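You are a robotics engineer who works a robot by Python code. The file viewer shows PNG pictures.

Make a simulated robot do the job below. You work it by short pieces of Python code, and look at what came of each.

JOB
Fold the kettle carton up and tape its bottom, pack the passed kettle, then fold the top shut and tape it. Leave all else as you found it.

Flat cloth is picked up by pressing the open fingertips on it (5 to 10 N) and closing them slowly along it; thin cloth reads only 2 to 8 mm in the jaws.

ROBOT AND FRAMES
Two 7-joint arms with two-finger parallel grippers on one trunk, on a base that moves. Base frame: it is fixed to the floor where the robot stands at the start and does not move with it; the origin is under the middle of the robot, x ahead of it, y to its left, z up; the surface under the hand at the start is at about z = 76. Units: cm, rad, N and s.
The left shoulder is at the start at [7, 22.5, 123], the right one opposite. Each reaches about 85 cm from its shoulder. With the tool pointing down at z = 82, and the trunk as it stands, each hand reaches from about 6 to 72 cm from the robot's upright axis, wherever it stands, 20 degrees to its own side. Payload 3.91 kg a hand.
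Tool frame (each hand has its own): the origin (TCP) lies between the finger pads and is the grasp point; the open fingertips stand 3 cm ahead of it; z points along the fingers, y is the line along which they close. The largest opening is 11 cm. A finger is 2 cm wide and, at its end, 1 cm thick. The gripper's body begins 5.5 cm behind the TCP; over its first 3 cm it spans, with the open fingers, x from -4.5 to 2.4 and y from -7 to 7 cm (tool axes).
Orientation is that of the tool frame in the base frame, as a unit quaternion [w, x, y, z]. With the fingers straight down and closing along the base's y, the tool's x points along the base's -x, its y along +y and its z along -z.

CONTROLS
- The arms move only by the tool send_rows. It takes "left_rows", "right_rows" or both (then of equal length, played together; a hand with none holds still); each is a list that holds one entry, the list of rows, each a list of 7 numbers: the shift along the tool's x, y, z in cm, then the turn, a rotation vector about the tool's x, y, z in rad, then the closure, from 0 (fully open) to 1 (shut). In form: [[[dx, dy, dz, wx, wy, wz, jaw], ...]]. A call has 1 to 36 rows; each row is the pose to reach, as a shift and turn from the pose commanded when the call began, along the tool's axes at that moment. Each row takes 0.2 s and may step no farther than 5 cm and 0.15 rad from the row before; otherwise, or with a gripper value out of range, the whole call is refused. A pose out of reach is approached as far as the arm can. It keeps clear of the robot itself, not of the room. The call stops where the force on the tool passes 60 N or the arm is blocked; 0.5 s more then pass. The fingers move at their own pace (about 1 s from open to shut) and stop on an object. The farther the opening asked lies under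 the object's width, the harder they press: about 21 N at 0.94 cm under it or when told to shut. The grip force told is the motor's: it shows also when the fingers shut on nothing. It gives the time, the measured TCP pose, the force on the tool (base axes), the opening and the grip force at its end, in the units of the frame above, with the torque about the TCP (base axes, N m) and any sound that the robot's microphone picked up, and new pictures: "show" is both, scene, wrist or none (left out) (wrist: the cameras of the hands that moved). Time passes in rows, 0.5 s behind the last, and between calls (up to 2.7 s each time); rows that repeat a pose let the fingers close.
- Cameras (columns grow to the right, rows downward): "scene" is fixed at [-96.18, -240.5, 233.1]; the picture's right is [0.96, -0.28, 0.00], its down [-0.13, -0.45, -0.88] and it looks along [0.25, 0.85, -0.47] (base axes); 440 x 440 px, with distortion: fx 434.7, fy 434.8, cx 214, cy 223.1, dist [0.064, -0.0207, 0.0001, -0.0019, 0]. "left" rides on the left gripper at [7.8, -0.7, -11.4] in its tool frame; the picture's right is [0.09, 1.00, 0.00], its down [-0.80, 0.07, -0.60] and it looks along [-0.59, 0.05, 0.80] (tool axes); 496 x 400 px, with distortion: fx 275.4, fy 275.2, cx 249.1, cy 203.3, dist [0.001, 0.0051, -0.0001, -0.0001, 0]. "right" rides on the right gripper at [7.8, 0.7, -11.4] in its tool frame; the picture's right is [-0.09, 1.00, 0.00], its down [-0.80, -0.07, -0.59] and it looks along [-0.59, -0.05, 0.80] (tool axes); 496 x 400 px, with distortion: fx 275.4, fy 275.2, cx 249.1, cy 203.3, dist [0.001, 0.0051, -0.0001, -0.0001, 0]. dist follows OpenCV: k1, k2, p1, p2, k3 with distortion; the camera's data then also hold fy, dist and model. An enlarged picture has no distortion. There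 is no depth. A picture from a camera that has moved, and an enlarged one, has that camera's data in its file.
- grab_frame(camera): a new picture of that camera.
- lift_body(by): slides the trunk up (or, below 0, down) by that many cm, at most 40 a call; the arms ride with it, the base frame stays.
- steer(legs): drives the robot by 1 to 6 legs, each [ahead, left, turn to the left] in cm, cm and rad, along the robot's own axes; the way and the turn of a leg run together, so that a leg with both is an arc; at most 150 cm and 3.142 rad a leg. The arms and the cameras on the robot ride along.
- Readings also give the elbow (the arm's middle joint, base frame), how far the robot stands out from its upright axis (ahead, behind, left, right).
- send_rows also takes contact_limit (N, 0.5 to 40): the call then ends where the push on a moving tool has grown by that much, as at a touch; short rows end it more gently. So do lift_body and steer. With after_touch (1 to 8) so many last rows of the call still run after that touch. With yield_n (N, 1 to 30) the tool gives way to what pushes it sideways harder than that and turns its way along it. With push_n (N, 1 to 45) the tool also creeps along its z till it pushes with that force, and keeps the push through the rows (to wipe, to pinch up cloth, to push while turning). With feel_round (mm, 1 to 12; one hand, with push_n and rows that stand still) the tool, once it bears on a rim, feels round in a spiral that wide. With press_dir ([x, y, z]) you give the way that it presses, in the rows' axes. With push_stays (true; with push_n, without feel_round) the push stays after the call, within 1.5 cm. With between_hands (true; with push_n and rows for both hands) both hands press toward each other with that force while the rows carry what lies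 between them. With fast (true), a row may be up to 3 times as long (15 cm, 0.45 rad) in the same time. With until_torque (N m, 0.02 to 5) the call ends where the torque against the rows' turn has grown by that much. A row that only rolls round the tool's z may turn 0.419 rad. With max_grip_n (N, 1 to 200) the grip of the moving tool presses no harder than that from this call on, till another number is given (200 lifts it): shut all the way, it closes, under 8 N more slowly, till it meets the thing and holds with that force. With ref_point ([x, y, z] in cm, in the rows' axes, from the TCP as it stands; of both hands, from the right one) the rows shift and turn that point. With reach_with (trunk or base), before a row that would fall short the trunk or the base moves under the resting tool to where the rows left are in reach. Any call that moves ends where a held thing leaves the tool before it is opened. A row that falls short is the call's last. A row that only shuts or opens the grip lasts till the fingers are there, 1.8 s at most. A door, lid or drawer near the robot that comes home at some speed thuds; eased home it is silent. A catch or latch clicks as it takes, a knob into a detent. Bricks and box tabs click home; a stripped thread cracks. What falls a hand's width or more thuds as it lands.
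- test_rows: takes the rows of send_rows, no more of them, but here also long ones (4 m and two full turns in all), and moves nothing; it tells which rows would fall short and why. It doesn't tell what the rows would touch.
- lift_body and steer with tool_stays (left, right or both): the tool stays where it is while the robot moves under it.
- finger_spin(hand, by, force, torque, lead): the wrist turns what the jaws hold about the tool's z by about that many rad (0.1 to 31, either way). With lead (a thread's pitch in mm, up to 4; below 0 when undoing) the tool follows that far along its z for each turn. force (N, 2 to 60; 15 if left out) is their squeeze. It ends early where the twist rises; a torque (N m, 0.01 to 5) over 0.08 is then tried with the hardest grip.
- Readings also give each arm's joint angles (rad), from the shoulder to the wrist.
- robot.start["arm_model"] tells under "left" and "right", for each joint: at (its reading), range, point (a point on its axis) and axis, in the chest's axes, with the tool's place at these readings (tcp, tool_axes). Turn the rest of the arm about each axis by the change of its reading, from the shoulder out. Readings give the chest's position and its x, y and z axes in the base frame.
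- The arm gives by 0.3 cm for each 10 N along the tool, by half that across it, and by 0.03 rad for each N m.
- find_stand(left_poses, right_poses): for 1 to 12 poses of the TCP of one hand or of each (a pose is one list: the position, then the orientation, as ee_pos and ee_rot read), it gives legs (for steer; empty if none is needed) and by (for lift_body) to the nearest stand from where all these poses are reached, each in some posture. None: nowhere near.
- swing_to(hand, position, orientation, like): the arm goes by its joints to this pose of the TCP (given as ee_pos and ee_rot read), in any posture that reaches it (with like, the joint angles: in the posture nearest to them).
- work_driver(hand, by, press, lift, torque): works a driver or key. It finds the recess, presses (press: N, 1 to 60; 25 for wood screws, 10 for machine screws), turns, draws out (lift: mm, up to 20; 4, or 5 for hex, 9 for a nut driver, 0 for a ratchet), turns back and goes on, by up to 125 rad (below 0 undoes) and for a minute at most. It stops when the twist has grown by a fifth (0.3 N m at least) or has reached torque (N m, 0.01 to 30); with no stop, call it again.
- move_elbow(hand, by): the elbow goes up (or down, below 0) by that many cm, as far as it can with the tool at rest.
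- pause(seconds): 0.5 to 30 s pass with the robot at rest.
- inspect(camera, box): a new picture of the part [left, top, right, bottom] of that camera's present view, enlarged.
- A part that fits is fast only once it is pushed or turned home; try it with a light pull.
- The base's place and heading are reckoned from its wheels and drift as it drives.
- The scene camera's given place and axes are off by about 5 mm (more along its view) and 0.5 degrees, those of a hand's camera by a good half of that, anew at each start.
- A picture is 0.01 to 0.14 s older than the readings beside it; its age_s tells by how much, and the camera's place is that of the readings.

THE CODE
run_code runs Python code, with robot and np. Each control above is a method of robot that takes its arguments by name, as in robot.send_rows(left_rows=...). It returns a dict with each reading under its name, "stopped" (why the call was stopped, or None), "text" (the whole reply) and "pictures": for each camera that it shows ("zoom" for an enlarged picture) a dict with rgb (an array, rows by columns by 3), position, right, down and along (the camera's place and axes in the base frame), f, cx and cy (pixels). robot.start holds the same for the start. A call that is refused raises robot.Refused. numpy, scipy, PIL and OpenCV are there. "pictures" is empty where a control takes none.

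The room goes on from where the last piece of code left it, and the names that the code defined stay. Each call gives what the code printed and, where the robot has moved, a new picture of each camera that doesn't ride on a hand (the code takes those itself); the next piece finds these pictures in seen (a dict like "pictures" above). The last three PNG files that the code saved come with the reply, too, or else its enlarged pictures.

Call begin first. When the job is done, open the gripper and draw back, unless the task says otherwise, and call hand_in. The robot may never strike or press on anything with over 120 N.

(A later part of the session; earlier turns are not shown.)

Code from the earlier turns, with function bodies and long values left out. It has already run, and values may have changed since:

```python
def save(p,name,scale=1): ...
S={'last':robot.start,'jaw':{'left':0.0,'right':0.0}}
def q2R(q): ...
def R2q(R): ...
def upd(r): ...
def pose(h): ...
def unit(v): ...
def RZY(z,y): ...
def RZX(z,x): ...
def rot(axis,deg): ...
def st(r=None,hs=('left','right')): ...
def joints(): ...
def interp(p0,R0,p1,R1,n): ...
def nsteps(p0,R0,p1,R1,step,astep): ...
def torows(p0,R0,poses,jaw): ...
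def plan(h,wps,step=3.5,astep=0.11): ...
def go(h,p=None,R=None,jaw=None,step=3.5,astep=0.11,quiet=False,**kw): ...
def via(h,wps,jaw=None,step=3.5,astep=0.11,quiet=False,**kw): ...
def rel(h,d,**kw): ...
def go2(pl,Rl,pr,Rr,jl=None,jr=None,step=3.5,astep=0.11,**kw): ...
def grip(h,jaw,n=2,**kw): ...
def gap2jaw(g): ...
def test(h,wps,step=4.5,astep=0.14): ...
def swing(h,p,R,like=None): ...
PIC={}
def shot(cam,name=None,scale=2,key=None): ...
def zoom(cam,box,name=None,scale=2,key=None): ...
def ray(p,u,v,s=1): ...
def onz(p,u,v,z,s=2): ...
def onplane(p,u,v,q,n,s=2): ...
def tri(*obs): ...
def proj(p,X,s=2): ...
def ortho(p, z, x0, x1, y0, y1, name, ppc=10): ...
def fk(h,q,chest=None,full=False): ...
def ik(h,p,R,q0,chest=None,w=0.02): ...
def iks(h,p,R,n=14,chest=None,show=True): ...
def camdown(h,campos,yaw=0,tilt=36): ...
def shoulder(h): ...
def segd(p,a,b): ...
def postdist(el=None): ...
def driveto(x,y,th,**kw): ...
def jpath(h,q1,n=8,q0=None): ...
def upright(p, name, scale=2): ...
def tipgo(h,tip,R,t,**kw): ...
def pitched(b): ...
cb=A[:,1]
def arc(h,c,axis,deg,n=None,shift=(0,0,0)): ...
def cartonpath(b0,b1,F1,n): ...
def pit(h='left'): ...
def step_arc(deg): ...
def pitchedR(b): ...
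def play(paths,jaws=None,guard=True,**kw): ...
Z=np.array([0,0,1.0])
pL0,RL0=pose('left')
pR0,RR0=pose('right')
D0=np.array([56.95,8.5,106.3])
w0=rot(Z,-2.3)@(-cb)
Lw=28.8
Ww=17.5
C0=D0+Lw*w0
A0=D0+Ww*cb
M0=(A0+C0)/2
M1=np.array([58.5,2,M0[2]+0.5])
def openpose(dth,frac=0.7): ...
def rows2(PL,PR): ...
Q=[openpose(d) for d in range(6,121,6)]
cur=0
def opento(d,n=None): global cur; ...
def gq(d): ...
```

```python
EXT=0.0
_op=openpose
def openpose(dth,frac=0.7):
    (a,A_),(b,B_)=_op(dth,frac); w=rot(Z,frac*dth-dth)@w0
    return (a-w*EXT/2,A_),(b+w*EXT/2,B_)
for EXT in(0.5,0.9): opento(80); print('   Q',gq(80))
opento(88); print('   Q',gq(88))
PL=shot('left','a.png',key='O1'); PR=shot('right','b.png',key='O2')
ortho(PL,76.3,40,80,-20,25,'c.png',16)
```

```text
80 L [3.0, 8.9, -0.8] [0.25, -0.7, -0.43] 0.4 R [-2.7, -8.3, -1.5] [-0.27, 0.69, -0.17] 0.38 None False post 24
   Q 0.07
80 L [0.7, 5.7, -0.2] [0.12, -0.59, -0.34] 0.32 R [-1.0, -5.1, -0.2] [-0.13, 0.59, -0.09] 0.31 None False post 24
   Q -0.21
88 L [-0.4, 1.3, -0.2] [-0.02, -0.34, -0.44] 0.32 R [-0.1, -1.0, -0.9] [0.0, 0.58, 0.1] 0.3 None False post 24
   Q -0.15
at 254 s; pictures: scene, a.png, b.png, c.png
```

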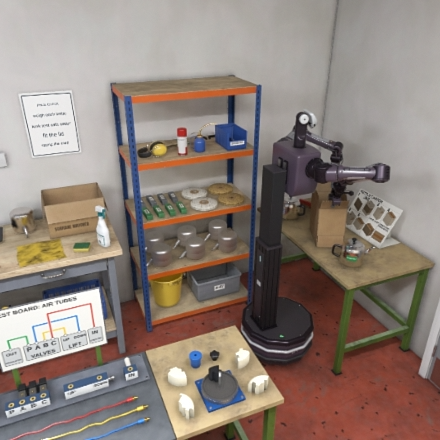

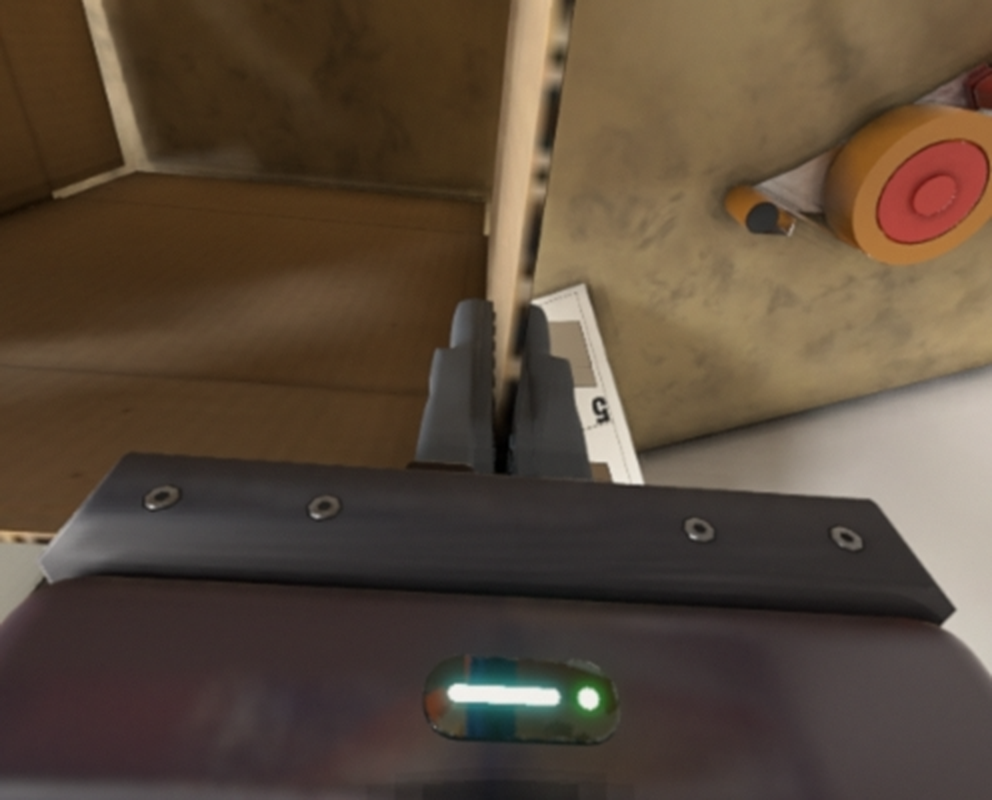

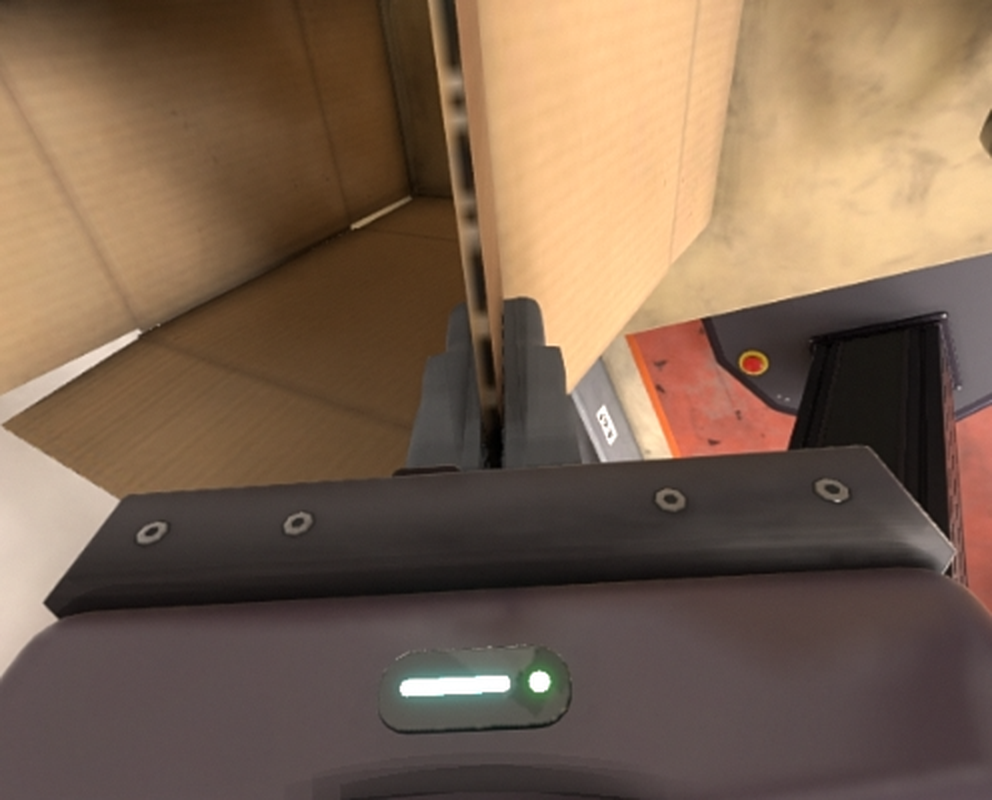

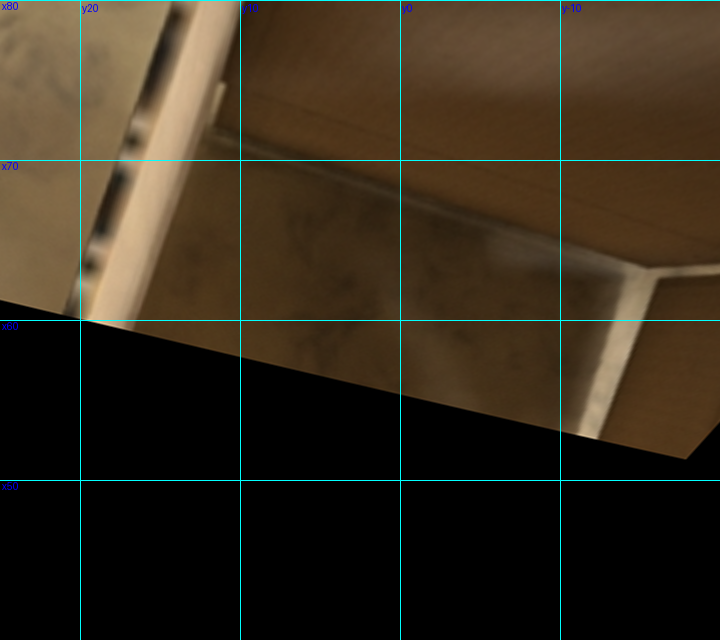

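```python
for d in(105,118,105,92): opento(d); print('   Q',gq(d))
go2(pose('left')[0]+[0,0,-0.4],None,pose('right')[0]+[0,0,-0.4],None,step=0.2)
go2(None,None,None,None,gap2jaw(4),gap2jaw(4)); 
r=upd(robot.pause(seconds=2)); st()
PL=shot('left','a.png',key='O1'); PR=shot('right','b.png',key='O2')
ortho(PL,76.0,40,80,-20,25,'c.png',16)
```

```text
105 L [-2.3, -2.3, 0.3] [-0.3, -0.27, -0.4] 0.33 R [1.7, 1.4, -1.5] [0.1, 0.38, 0.1] 0.3 None False post 24
   Q -0.31
118 L [-4.3, -3.8, 2.8] [-1.05, 0.29, -0.42] 0.42 R [5.2, 1.8, -4.4] [-0.01, 0.37, -0.17] 0.3 None False post 25
   Q -0.83
105 L [-3.5, -4.2, 2.7] [-1.02, 0.48, -0.24] 0.39 R [3.8, 5.4, -4.4] [0.08, 0.06, 0.12] 0.3 None False post 24
   Q -0.39
92 L [-2.7, -9.0, 1.5] [-0.59, 0.18, 0.06] 0.32 R [3.1, 8.8, -0.9] [0.37, 0.04, 0.49] 0.31 None False post 24
   Q 0.11
l p [67.75, 14.44, 112.46] z [-0.01  0.01 -1.  ] y [0.27 0.96 0.01] F [-3.6, -10.5, 5.4] T [-0.53, 0.53, 0.05] gap 0.32 g 20.5
r p [51.14, -14.62, 111.51] z [ 0.15  0.5  -0.85] y [-0.22 -0.82 -0.52] F [4.1, 7.2, 1.4] T [0.43, 0.17, 0.5] gap 0.31 g 21.4
   left joints allow a turn about the tool's z of: [5.236, -1.047] | right joints allow a turn about the tool's z of: [2.967, -3.316] | stops so far: 2
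l p [67.81, 14.63, 112.44] z [ 0.01  0.03 -1.  ] y [0.27 0.96 0.03] F [0.5, 0.2, 0.0] T [-0.02, 0.0, 0.0] gap 4.01 g 0.1
r p [51.18, -14.54, 111.49] z [ 0.15  0.5  -0.85] y [-0.22 -0.82 -0.52] F [0.2, 0.0, 0.0] T [-0.01, 0.04, 0.01] gap 4.05 g 0.1
   left joints allow a turn about the tool's z of: [5.236, -1.047] | right joints allow a turn about the tool's z of: [2.967, -3.316] | stops so far: 2
l p [67.84, 14.61, 112.43] z [ 0.01  0.03 -1.  ] y [0.27 0.96 0.03] F [0.6, 0.1, 0.2] T [-0.03, 0.0, -0.01] gap 4.01 g 0.1
r p [51.2, -14.54, 111.48] z [ 0.15  0.5  -0.85] y [-0.22 -0.82 -0.52] F [0.3, 0.3, -0.1] T [-0.01, 0.0, 0.01] gap 4.05 g 0.1
   stops so far: 2
at 266 s; pictures: scene, a.png, b.png, c.png
```

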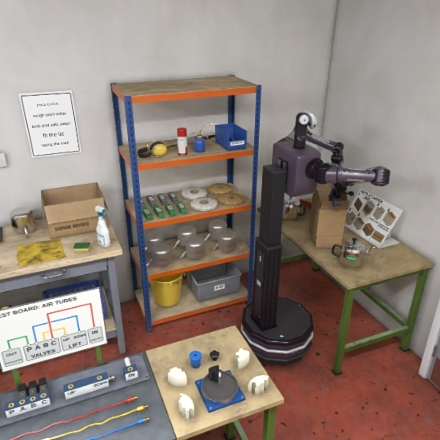

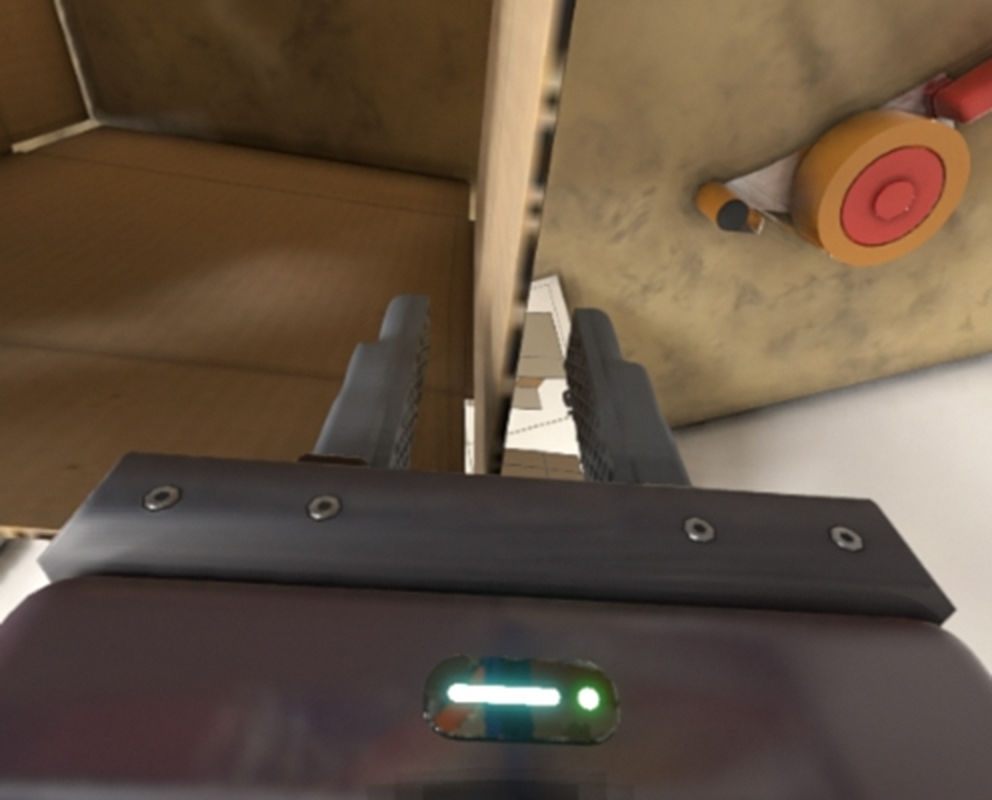

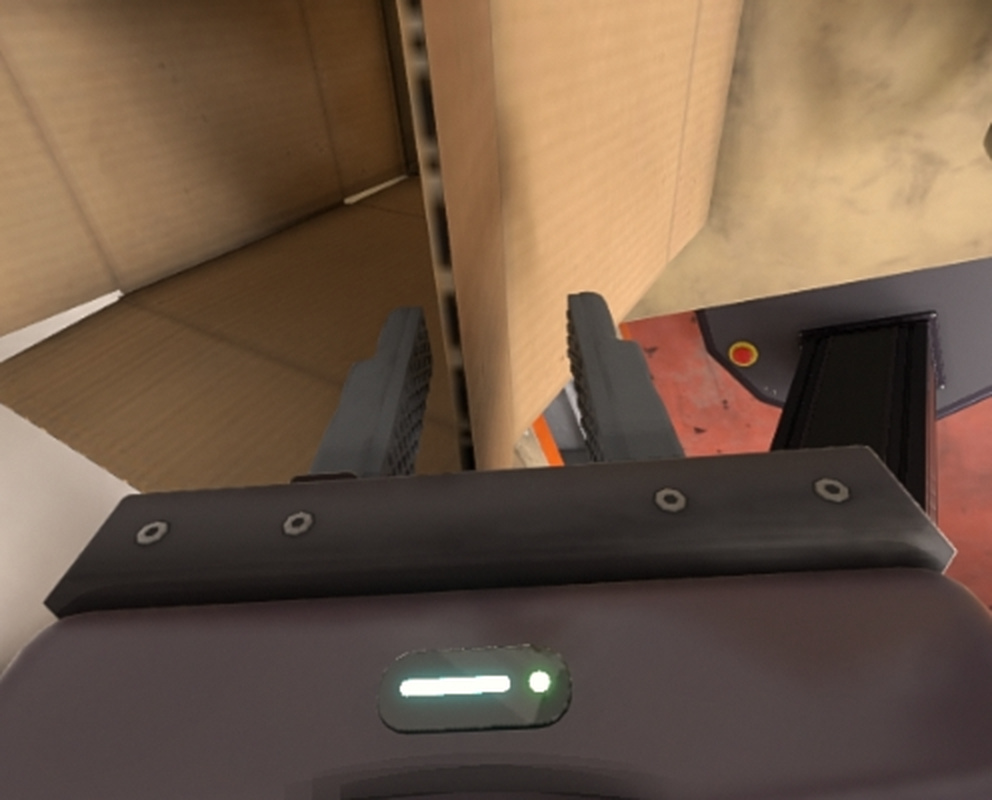

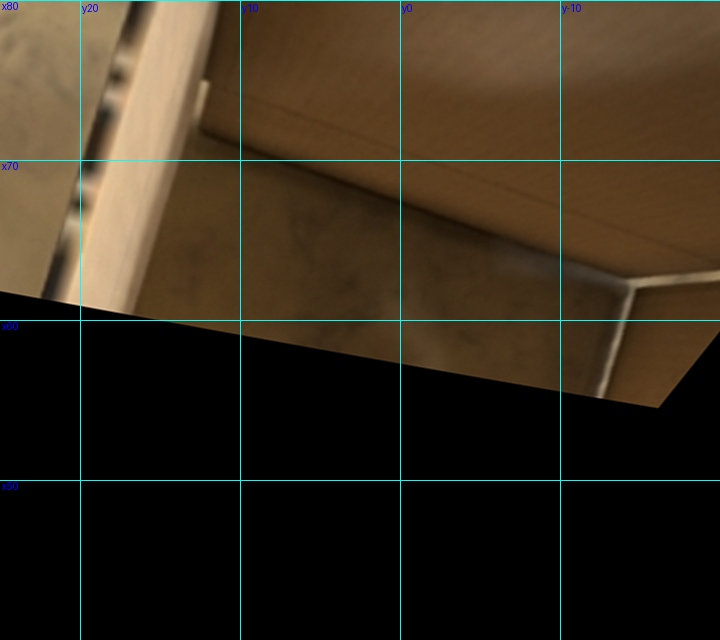

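```python
a,A_=pose('left'); b,B_=pose('right')
go2(a-A_[:,2]*9,None,b-B_[:,2]*9,None)
rel('right',[0,-12,3],quiet=True)
p,R=camdown('left',[54,5,141],yaw=0,tilt=28); print(p)
test('left',[(p,R)])
iks('left',p,R,n=8)
joints()
```

```text
l p [67.78, 14.86, 121.08] z [ 0.01  0.03 -1.  ] y [0.27 0.96 0.03] F [1.2, -0.3, -0.4] T [-0.02, 0.02, -0.01] gap 4.01 g 0.1
r p [50.0, -18.28, 117.52] z [ 0.15  0.47 -0.87] y [-0.24 -0.84 -0.5 ] F [0.6, -0.2, -0.4] T [0.02, -0.01, 0.01] gap 4.05 g 0.1
   right hand out of reach, approached as far as the arm can: row 3 (row 3: joint 4 at its end (1 is at the shoulder); short by 1.7 cm and 0.0 rad) | left joints allow a turn about the tool's z of: [5.236, -0.873] | right joints allow a turn about the tool's z of: [2.793, -3.142] | stops so far: 2
[ 52.46   4.3  127.27]
left hand would fall short: row 1 (row 1: joint 4, 5 at its end (1 is at the shoulder); short by 1.4 cm and 0.192 rad; the last pose is in reach with the trunk moved by -10.0 cm; with reach_with the robot looks for a place from which the rows are in reach)
left [2.03, 0.654, -2.126, 1.571, -1.321, 0.326, 2.037] elbow [42.11, 27.58, 153.75]
right [0.688, 0.932, -0.75, 2.522, -1.463, -0.354, 0.115] elbow [42.91, -58.24, 129.59]
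base [17.44, -15.56, 0.125] chest [17.86, -15.23, 143.56] out [58.8, 26.5, 47.5, 53.3] t 269.6
at 270 s; pictures: scene
```

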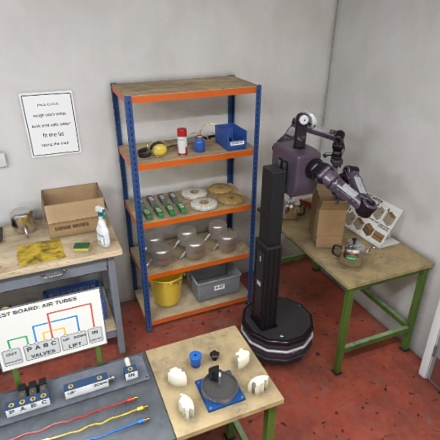

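```python
st()
go('right',[62,-36,124],RZX([0.2,0,-1],[1,0,0])); 
Rv=RZX([0,0,-1],[-0.95,0.3,0])
via('left',[([64,10,128],Rv),([53,4,130],Rv)]); joints(); print(postdist())
V=shot('left','a.png',key='V1')
ortho(V,106.4,35,85,-25,28,'b.png',16)
```

```text
l p [67.79, 14.88, 121.06] z [ 0.01  0.03 -1.  ] y [0.27 0.96 0.03] F [0.5, 0.3, -0.2] T [-0.01, 0.04, -0.02] gap 4.01 g 0.1
r p [50.07, -19.45, 117.82] z [ 0.15  0.47 -0.87] y [-0.25 -0.83 -0.5 ] F [-0.7, -0.7, -0.1] T [-0.01, -0.03, 0.03] gap 4.05 g 0.1
   right hand out of reach, approached as far as the arm can: row 1 (row 1: joint 4, 5 at its end (1 is at the shoulder); short by 1.8 cm and 0.0 rad) | right joints allow a turn about the tool's z of: [2.793, -2.967] | stops so far: 2
r p [61.85, -35.83, 123.86] z [ 0.2  -0.   -0.98] y [-0. -1.  0.] F [-0.6, -0.5, 0.1] T [0.02, -0.02, 0.0] gap 4.05 g 0.1
   right joints allow a turn about the tool's z of: [3.316, -2.618] | stops so far: 2
l p [52.96, 3.95, 129.83] z [ 0. -0. -1.] y [ 0.3   0.95 -0.  ] F [0.0, 0.7, -0.7] T [-0.03, -0.02, 0.01] gap 4.01 g 0.1
   left joints allow a turn about the tool's z of: [5.76, -0.349] | stops so far: 2
left [2.433, 0.7, -2.059, 2.211, -1.271, 0.569, 2.58] elbow [35.69, 27.67, 161.64]
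right [2.091, 1.126, -1.918, 2.22, -1.468, 0.065, -0.374] elbow [43.28, -61.21, 150.46]
base [17.44, -15.56, 0.125] chest [17.73, -15.25, 143.63] out [49.5, 26.5, 47.9, 55.9] t 276.4
20.69329815835448
at 276 s; pictures: scene, a.png, b.png
```

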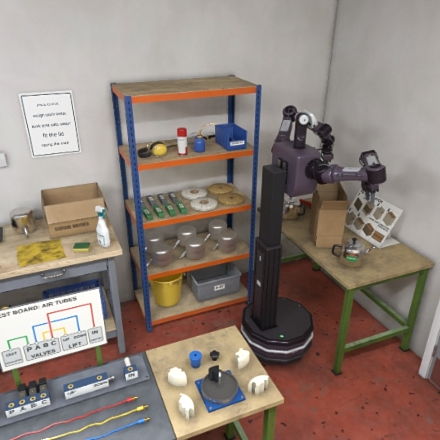

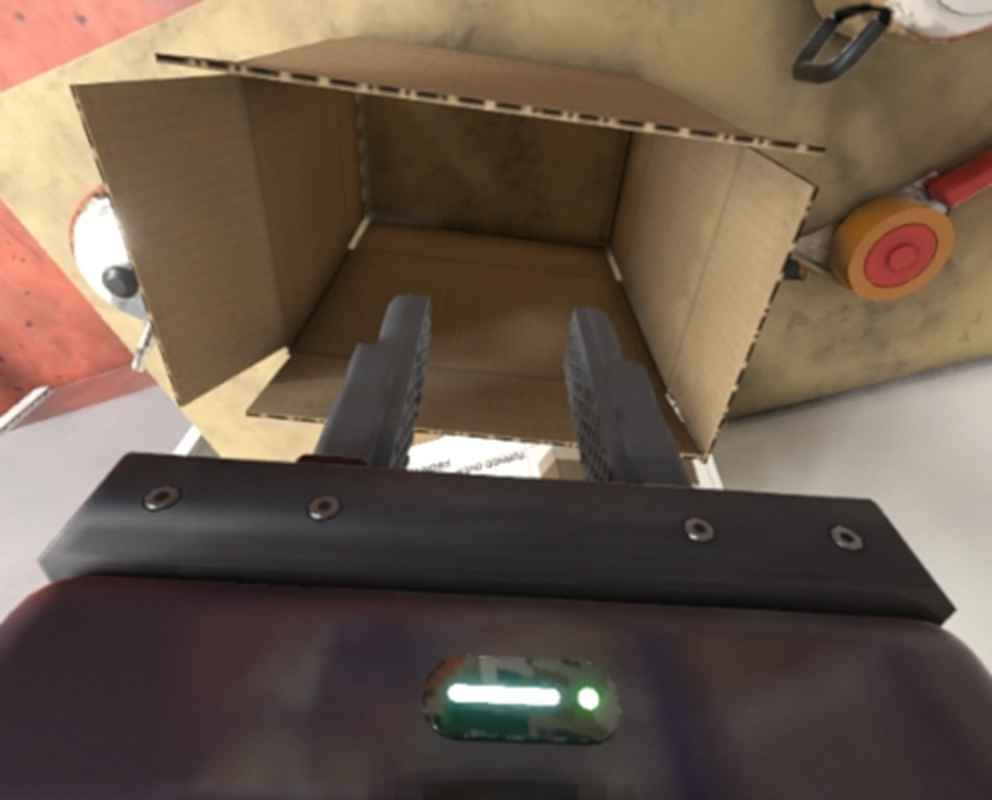

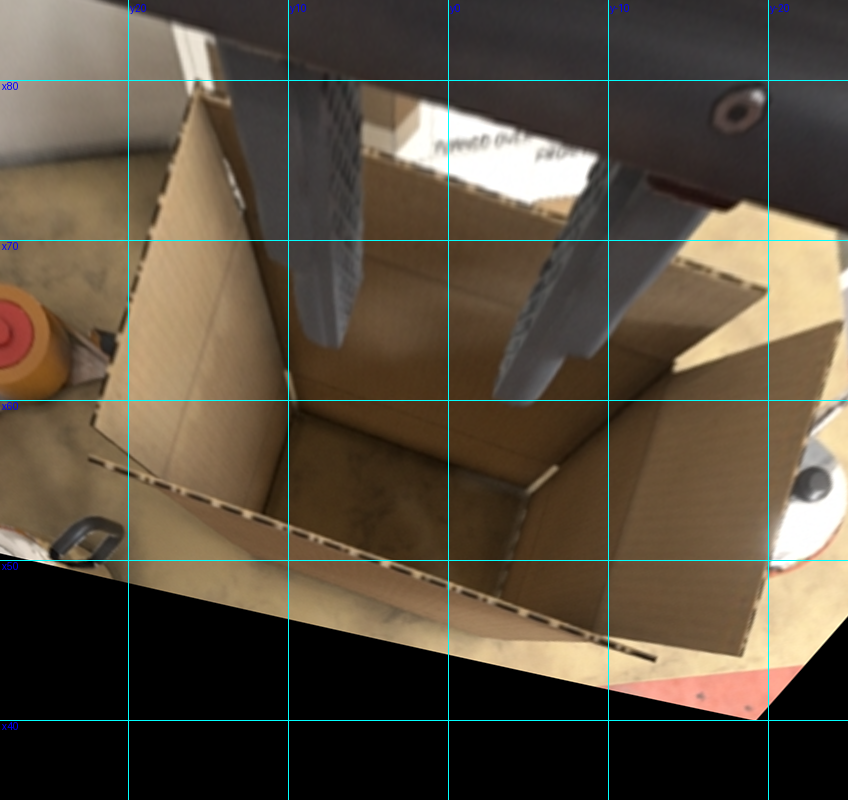

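```python
V=PIC['V1']; ZT=106.4
cor={n:onz(V,*uv,ZT) for n,uv in dict(B=(243,77),C=(288,347),D=(667,393),A=(742,146)).items()}
print(cor)
def boxframe(c):
    M=sum(c.values())/4; d=unit((c['A']-c['B'])+(c['D']-c['C'])); s=unit((c['A']-c['D'])+(c['B']-c['C']))
    print('M',M,'psi',np.degrees(np.arctan2(d[1],d[0])),'angle d to s',np.degrees(np.arccos(d@s)),'L',np.linalg.norm(c['A']-c['B']),np.linalg.norm(c['D']-c['C']),'W',np.linalg.norm(c['A']-c['D']),np.linalg.norm(c['B']-c['C']))
    return M,d,np.cross(Z,d)
M,d,w=boxframe(cor)
def loc(X): return np.array([(X-M)@d,(X-M)@w,X[2]])
for n,uv,z in[('near long',(157,57),115.1),('near long',(824,150),115.1),('far long',(248,413),115.0),('far long',(570,445),115.0),('right short',(74,86),114.4),('right short',(180,404),114.4),('left short',(816,188),115.1),('left short',(708,455),115.1)]: print(n,loc(onz(V,*uv,z)))
```

```text
{'B': array([ 45.62,  -8.86, 106.4 ]), 'C': array([ 61.85, -13.94, 106.4 ]), 'D': array([ 71.97,  12.86, 106.4 ]), 'A': array([ 55.07,  17.8 , 106.4 ])}
M [ 58.63   1.96 106.4 ] psi 69.90144198822114 angle d to s 93.27793024851685 L 28.290701291369654 28.652693724266065 W 17.60579028347269 17.009728905534118
near long [-14.6   10.05 115.1 ]
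near long [ 13.55  10.34 115.1 ]
far long [-13.52  -7.97 115.  ]
far long [  6.1   -7.87 115.  ]
right short [-18.66   8.39 114.4 ]
right short [-17.78  -8.31 114.4 ]
left short [ 13.96   8.78 115.1 ]
left short [ 14.87  -7.43 115.1 ]
at 276 s; pictures: none, as the robot has not moved
```

```python
def hingept(dd,ww): return M+d*dd+w*ww
# flap direction (hinge->tip) leaning outward by g degrees on side sgn (+1 = +w)
def flapdir(sgn,g): return w*sgn*np.sin(np.radians(g))+Z*np.cos(np.radians(g))
fL=flapdir(1,9); fR=flapdir(-1,-5)
RLn=RZX(-fL,d); RRf=RZX(-fR,-d)
HLn=hingept(6,8.75); HRf=hingept(-5,-8.72)
go2(HLn+fL*14,RLn,HRf+fR*14+[0,0,2],RRf,gap2jaw(4),gap2jaw(4)); joints(); print(postdist())
go('right',HRf+fR*14,RRf,quiet=True)
shot('left','a.png'); shot('right','b.png')
```

```text
l p [50.38, 11.53, 120.21] z [ 0.15 -0.05 -0.99] y [ 0.93 -0.34  0.15] F [0.6, 1.1, 1.1] T [-0.01, 0.03, -0.01] gap 4.01 g 0.1
r p [63.9, -5.15, 122.09] z [ 0.08 -0.03 -1.  ] y [-0.94  0.34 -0.08] F [0.2, -0.2, -0.4] T [0.01, 0.05, 0.01] gap 4.05 g 0.1
   left joints allow a turn about the tool's z of: [3.665, -2.269] | right joints allow a turn about the tool's z of: [1.047, -3.142] | stops so far: 2
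left [2.321, 1.114, -2.278, 2.419, -1.218, 0.084, 0.754] elbow [30.04, 35.38, 152.55]
right [2.03, 0.012, -1.965, 1.534, -1.237, 0.391, 1.976] elbow [54.07, -32.21, 156.48]
base [17.44, -15.56, 0.125] chest [17.86, -14.96, 143.56] out [53.1, 26.5, 56.2, 28.6] t 282.2
13.810793582215215
at 283 s; pictures: scene, a.png, b.png
```

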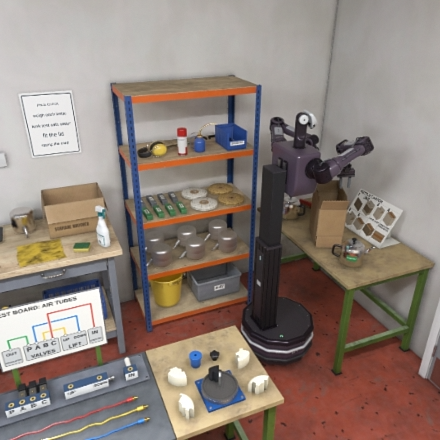

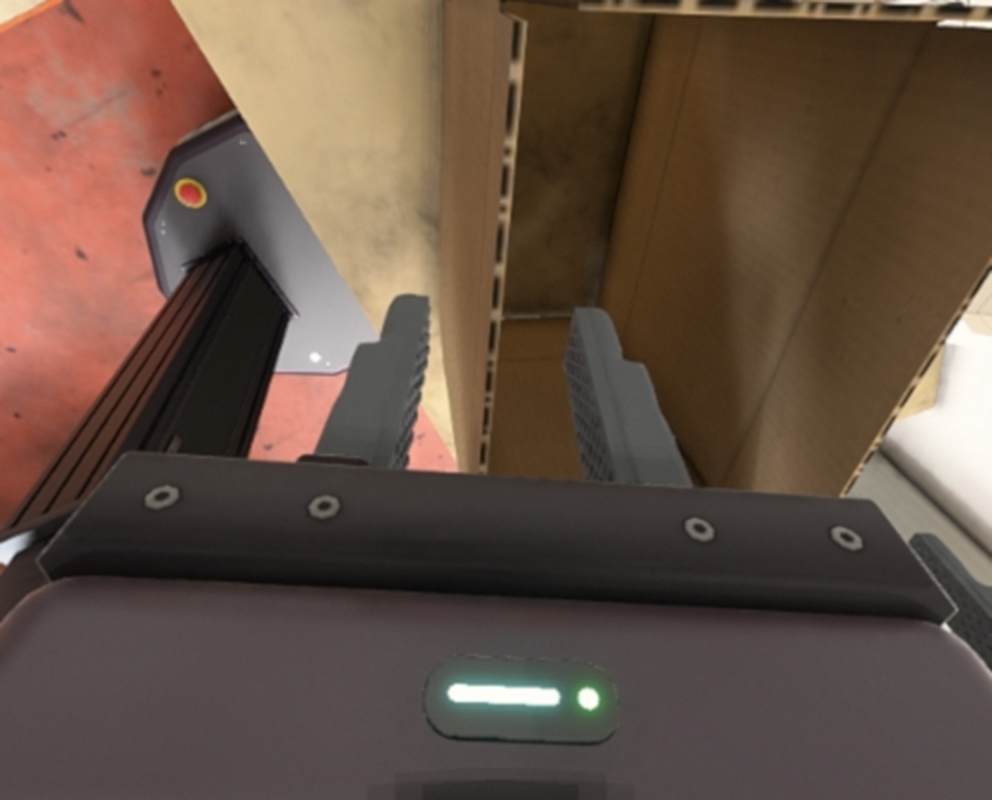

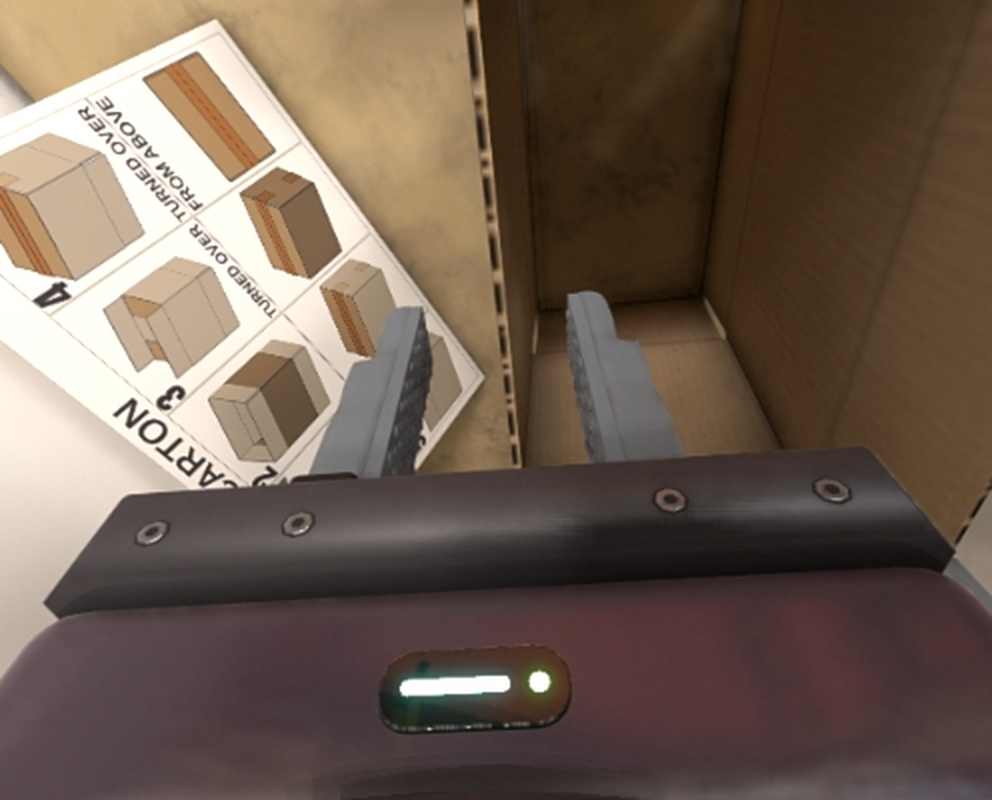

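```python
go2(HLn+fL*5.5,RLn,HRf+fR*5.5,RRf,step=1.5)
go2(None,None,None,None,1.0,1.0); r=upd(robot.pause(seconds=1)); st()
print(robot.test_rows(right_rows=[torows(*pose('right'),arc('right',HRf,d,32,8),1.0)])['text'])
print('tip dir after',rot(d,32)@fR, -w)
```

```text
l p [51.63, 10.85, 111.74] z [ 0.15 -0.06 -0.99] y [ 0.93 -0.34  0.16] F [-0.7, -0.4, 0.5] T [-0.01, 0.0, 0.01] gap 4.01 g 0.0
r p [64.66, -5.63, 111.83] z [ 0.08 -0.03 -1.  ] y [-0.93  0.35 -0.09] F [-0.1, 0.4, 0.6] T [-0.01, 0.02, 0.0] gap 4.05 g 0.1
   left joints allow a turn about the tool's z of: [3.665, -2.269] | right joints allow a turn about the tool's z of: [1.222, -2.443] | stops so far: 2
l p [51.37, 11.04, 111.72] z [ 0.14 -0.05 -0.99] y [ 0.93 -0.35  0.15] F [-4.8, 2.2, -0.5] T [0.17, 0.27, -0.27] gap 0.34 g 21.2
r p [64.82, -5.78, 111.81] z [ 0.09 -0.04 -0.99] y [-0.93  0.36 -0.1 ] F [4.7, -1.6, 1.5] T [-0.16, -0.27, -0.23] gap 0.34 g 21.0
   left joints allow a turn about the tool's z of: [3.665, -2.269] | right joints allow a turn about the tool's z of: [1.222, -2.618] | stops so far: 2
l p [51.38, 11.04, 111.72] z [ 0.14 -0.05 -0.99] y [ 0.93 -0.35  0.15] F [-4.6, 0.2, 0.1] T [0.19, 0.31, -0.27] gap 0.33 g 21.0
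r p [64.8, -5.78, 111.8] z [ 0.1  -0.04 -0.99] y [-0.93  0.35 -0.11] F [4.9, -1.5, 0.6] T [-0.1, -0.28, -0.21] gap 0.33 g 20.7
   stops so far: 2
every row is in reach
tip dir after [ 0.43 -0.16  0.89] [ 0.94 -0.34 -0.  ]
at 287 s; pictures: scene
```

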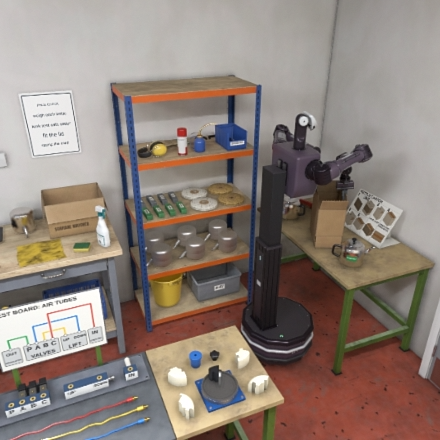

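```python
rel('right',-0.45*w); HRf=HRf-0.45*w
rel('right',-3.0*d+0.15*w,step=0.5); st(None,('left',))
rel('right',2.0*d-0.15*w,step=0.5); st(None,('left',))
HRf=HRf-1.0*d
st(play({'right':arc('right',HRf,d,32,10)}))
st(play({'right':arc('right',HRf,d,-17,6)}))
go2(None,None,None,None,gap2jaw(5),gap2jaw(5)); r=upd(robot.pause(seconds=1))
a,A_=pose('left'); b,B_=pose('right')
go2(a-A_[:,2]*8.5,None,b-B_[:,2]*8.5,None)
go('right',[64,-30,124],RZX([0.2,0,-1],[0.5,-1,0]),quiet=True)
go('left',[53,4,130],Rv); print(postdist())
V=shot('left','a.png',key='V2')
```

```text
r p [65.08, -5.74, 111.98] z [ 0.1  -0.04 -0.99] y [-0.93  0.35 -0.1 ] F [2.5, 0.3, 2.4] T [-0.09, -0.19, -0.1] gap 0.33 g 21.4
   right joints allow a turn about the tool's z of: [1.222, -2.618] | stops so far: 2
r p [63.9, -8.46, 111.95] z [ 0.09 -0.04 -1.  ] y [-0.93  0.35 -0.1 ] F [1.9, -0.5, -0.7] T [-0.04, -0.24, -0.16] gap 0.33 g 20.7
   right joints allow a turn about the tool's z of: [1.047, -5.236] | stops so far: 2
l p [51.55, 10.95, 111.62] z [ 0.14 -0.05 -0.99] y [ 0.92 -0.35  0.15] F [-2.6, 1.6, 0.7] T [0.11, 0.21, -0.24] gap 0.33 g 20.6
   right joints allow a turn about the tool's z of: [1.047, -5.236] | stops so far: 2
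r p [64.85, -6.6, 111.98] z [ 0.09 -0.04 -0.99] y [-0.93  0.35 -0.1 ] F [2.0, -1.0, 0.0] T [-0.09, -0.24, -0.09] gap 0.33 g 21.2
   right joints allow a turn about the tool's z of: [1.222, -5.236] | stops so far: 2
l p [51.6, 11.0, 111.75] z [ 0.14 -0.05 -0.99] y [ 0.93 -0.35  0.15] F [-2.2, 0.7, 0.5] T [0.11, 0.24, -0.15] gap 0.33 g 20.9
   right joints allow a turn about the tool's z of: [1.222, -5.236] | stops so far: 2
l p [51.58, 10.87, 111.73] z [ 0.15 -0.05 -0.99] y [ 0.93 -0.34  0.15] F [-2.0, 2.9, -0.4] T [0.02, 0.22, -0.08] gap 0.33 g 20.9
r p [67.77, -7.72, 111.37] z [-0.41  0.15 -0.9 ] y [-0.84  0.32  0.44] F [1.6, -4.6, 3.5] T [0.05, -0.4, -0.14] gap 0.33 g 20.4
   right joints allow a turn about the tool's z of: [1.745, -5.061] | stops so far: 2
l p [51.57, 10.93, 111.68] z [ 0.14 -0.05 -0.99] y [ 0.93 -0.34  0.15] F [-4.3, 2.1, -0.1] T [0.12, 0.29, -0.14] gap 0.33 g 21.1
r p [66.25, -7.09, 111.87] z [-0.15  0.06 -0.99] y [-0.92  0.35  0.16] F [4.2, -1.5, -0.8] T [-0.12, -0.23, -0.16] gap 0.33 g 21.2
   right joints allow a turn about the tool's z of: [1.396, -5.236] | stops so far: 2
l p [51.77, 10.89, 111.78] z [ 0.15 -0.06 -0.99] y [ 0.93 -0.34  0.16] F [-0.2, 0.2, -0.7] T [0.01, 0.01, -0.01] gap 5.02 g 0.0
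r p [65.96, -7.12, 111.8] z [-0.16  0.06 -0.98] y [-0.92  0.34  0.17] F [0.0, -1.0, -0.3] T [0.02, -0.02, 0.01] gap 5.01 g 0.0
   left joints allow a turn about the tool's z of: [3.665, -2.269] | right joints allow a turn about the tool's z of: [1.396, -5.236] | stops so far: 2
l p [50.38, 11.33, 120.09] z [ 0.15 -0.06 -0.99] y [ 0.93 -0.34  0.16] F [0.6, -0.4, 0.4] T [-0.02, 0.0, -0.04] gap 5.02 g 0.1
r p [67.34, -7.69, 120.16] z [-0.16  0.06 -0.99] y [-0.92  0.34  0.17] F [0.2, 0.5, -0.5] T [0.03, -0.02, 0.02] gap 5.01 g 0.0
   left joints allow a turn about the tool's z of: [3.665, -2.269] | right joints allow a turn about the tool's z of: [1.396, -5.236] | stops so far: 2
l p [53.17, 4.17, 129.95] z [-0.   -0.01 -1.  ] y [ 0.3   0.95 -0.01] F [-0.2, -1.3, -0.4] T [0.0, 0.01, 0.0] gap 5.02 g 0.1
   left joints allow a turn about the tool's z of: [5.585, -0.349] | stops so far: 2
20.21651176943243
at 308 s; pictures: scene, a.png
```

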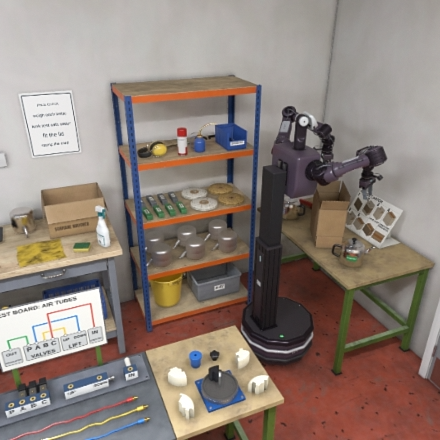

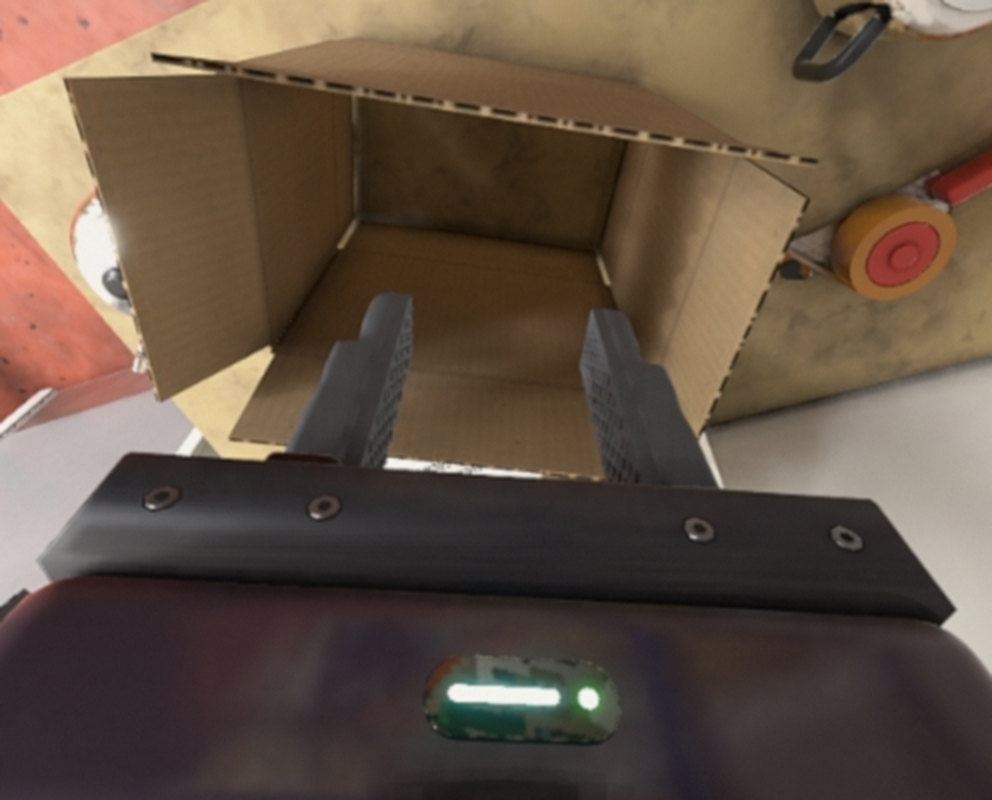

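```python
V=PIC['V2']
def ang(a,b): return np.degrees(np.arctan2(b[1]-a[1],b[0]-a[0]))
e={n:(onz(V,*a,z),onz(V,*b,z)) for n,a,b,z in[('near',(153,56),(817,160),115.1),('far',(230,439),(598,479),115.1),('right',(68,78),(158,400),114.5),('left',(808,200),(706,430),115.1)]}
for n,(a,b) in e.items(): print(n,a,b,ang(a,b),np.linalg.norm(a-b))
print('C',onz(V,272,347,ZT),'B',onz(V,238,78,ZT))
go('left',[56,4,126],Rv,jaw=1.0,quiet=True); robot.pause(seconds=1)
V3=shot('left','a.png',key='V3')
```

```text
near [ 44.2   -8.37 115.1 ] [ 54.16  18.01 115.1 ] 69.31676005307483 28.197355997767634
far [ 63.12 -15.53 115.1 ] [ 71.46   6.31 115.1 ] 69.0992810860374 23.370870816882082
right [ 44.1  -12.63 114.5 ] [ 59.8 -18.7 114.5] -21.143146376530893 16.834330298948643
left [ 55.87  17.8  115.1 ] [ 68.77  13.19 115.1 ] -19.682967159932883 13.701799490029943
C [ 61.68 -15.17 106.4 ] B [ 45.68  -9.14 106.4 ]
at 311 s; pictures: scene, a.png
```

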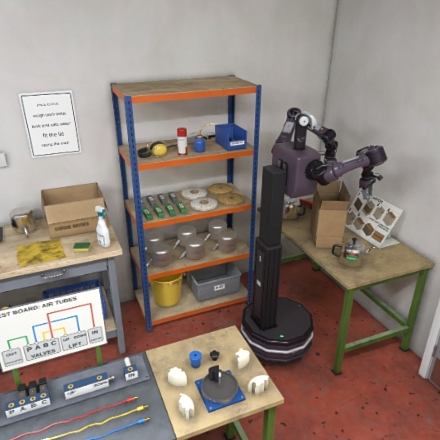

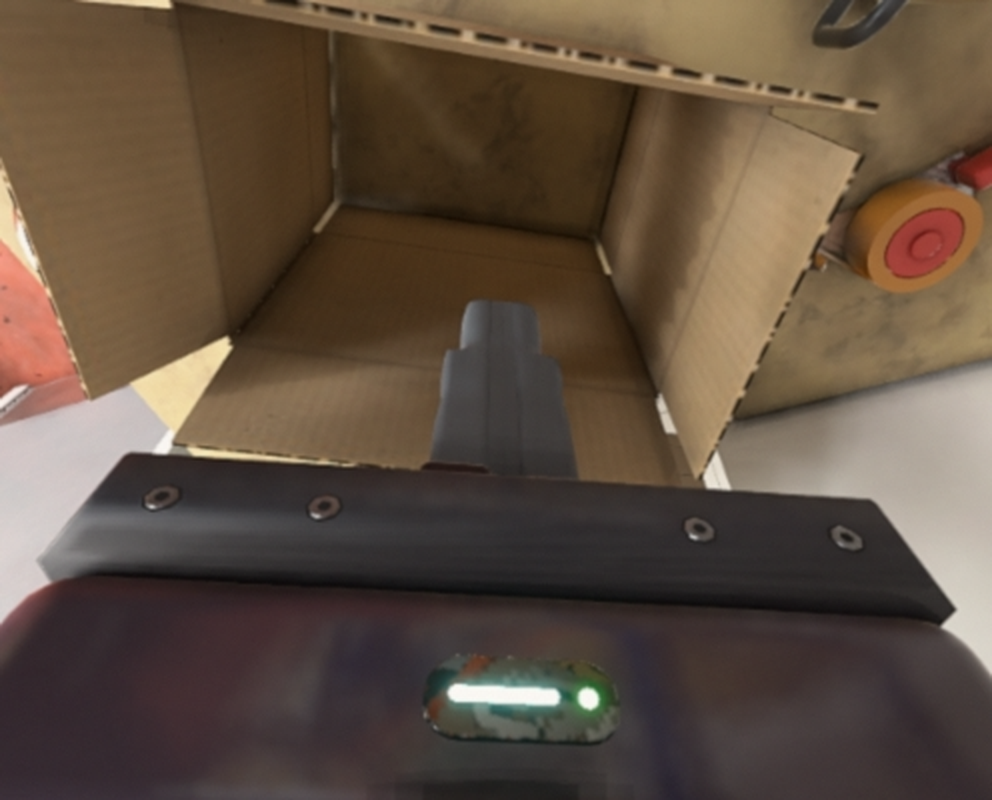

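```python
V3=PIC['V3']
cor={'B':onz(V,238,78,ZT),'C':onz(V,272,347,ZT),'D':onz(V3,659,394,ZT),'A':onz(V3,770,108,ZT)}; print(cor)
M,d,w=boxframe(cor)
d=np.array([np.cos(np.radians(69.3)),np.sin(np.radians(69.3)),0]); w=np.cross(Z,d)
HLEN=14.35
def shorttip(sgn,g,r=7.0):
    g=np.radians(g); out=d*sgn; h=M+out*HLEN
    if g<0: return h+out*(8.75*np.sin(-g)+1.2)+Z*r
    if g<=np.pi/2: return h-out*(r*np.sin(g)-1-0.17*np.cos(g))+Z*(r*np.cos(g)+0.17*np.sin(g))
    return h-out*(r-1)+Z*(0.17-(r-2)*np.tan(g-np.pi/2))
RSL=RZX(-Z,d); RSR=RZX(-Z,-d)
tl=shorttip(1,-10)+3*Z; tr=shorttip(-1,-38)+3*Z; print(tl,tr)
go2(tl+9*Z,RSL,tr+9*Z,RSR,gap2jaw(5),gap2jaw(5)); joints(); print(postdist())
go2(tl,RSL,tr,RSR,step=2); joints(); print(postdist())
shot('left','a.png'); shot('right','b.png')
```

```text
{'B': array([ 45.68,  -9.14, 106.4 ]), 'C': array([ 61.68, -15.17, 106.4 ]), 'D': array([ 71.85,  11.62, 106.4 ]), 'A': array([ 55.3 ,  17.75, 106.4 ])}
M [ 58.63   1.27 106.4 ] psi 69.76301509879528 angle d to s 89.75105823418939 L 28.55877294041977 28.6555970021532 W 17.653860782181457 17.092279452810736
[ 64.66  17.24 116.4 ] [ 51.23 -18.32 116.4 ]
l p [64.67, 17.31, 125.42] z [-0.01 -0.   -1.  ] y [ 0.93 -0.35 -0.01] F [-0.1, -0.5, 0.5] T [-0.02, 0.0, 0.0] gap 5.03 g 0.0
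r p [51.31, -18.34, 125.38] z [-0.   -0.01 -1.  ] y [-0.94  0.35  0.  ] F [-1.0, -0.4, 1.0] T [0.01, 0.03, 0.02] gap 5.01 g 0.1
   left joints allow a turn about the tool's z of: [3.316, -2.618] | right joints allow a turn about the tool's z of: [0.698, -5.411] | stops so far: 2
left [2.342, 0.679, -2.393, 1.709, -1.218, 0.534, 0.394] elbow [37.49, 27.77, 158.62]
right [2.224, 0.503, -1.854, 2.276, -1.236, 0.459, 2.251] elbow [50.45, -46.82, 158.63]
base [17.44, -15.56, 0.125] chest [17.83, -15.2, 142.76] out [57.1, 26.5, 48.5, 42.0] t 317.1
21.677595076532356
l p [64.52, 17.09, 116.33] z [ 0.  0. -1.] y [ 0.94 -0.35  0.  ] F [0.2, 0.6, 1.2] T [-0.02, 0.01, -0.04] gap 5.03 g 0.0
r p [51.5, -18.3, 116.18] z [ 0.  0. -1.] y [-0.93  0.36  0.  ] F [0.3, 0.6, -0.4] T [-0.01, 0.01, 0.0] gap 5.01 g 0.1
   left joints allow a turn about the tool's z of: [3.491, -2.618] | right joints allow a turn about the tool's z of: [0.698, -5.411] | stops so far: 2
left [2.049, 0.764, -2.248, 1.7, -1.196, 0.286, 0.393] elbow [39.66, 30.26, 152.08]
right [2.044, 0.435, -2.028, 2.253, -1.115, 0.18, 2.251] elbow [53.71, -44.58, 154.93]
base [17.44, -15.56, 0.125] chest [17.92, -15.07, 142.75] out [57.0, 26.5, 50.3, 40.5] t 319.9
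21.747618552711188
at 320 s; pictures: scene, a.png, b.png
```

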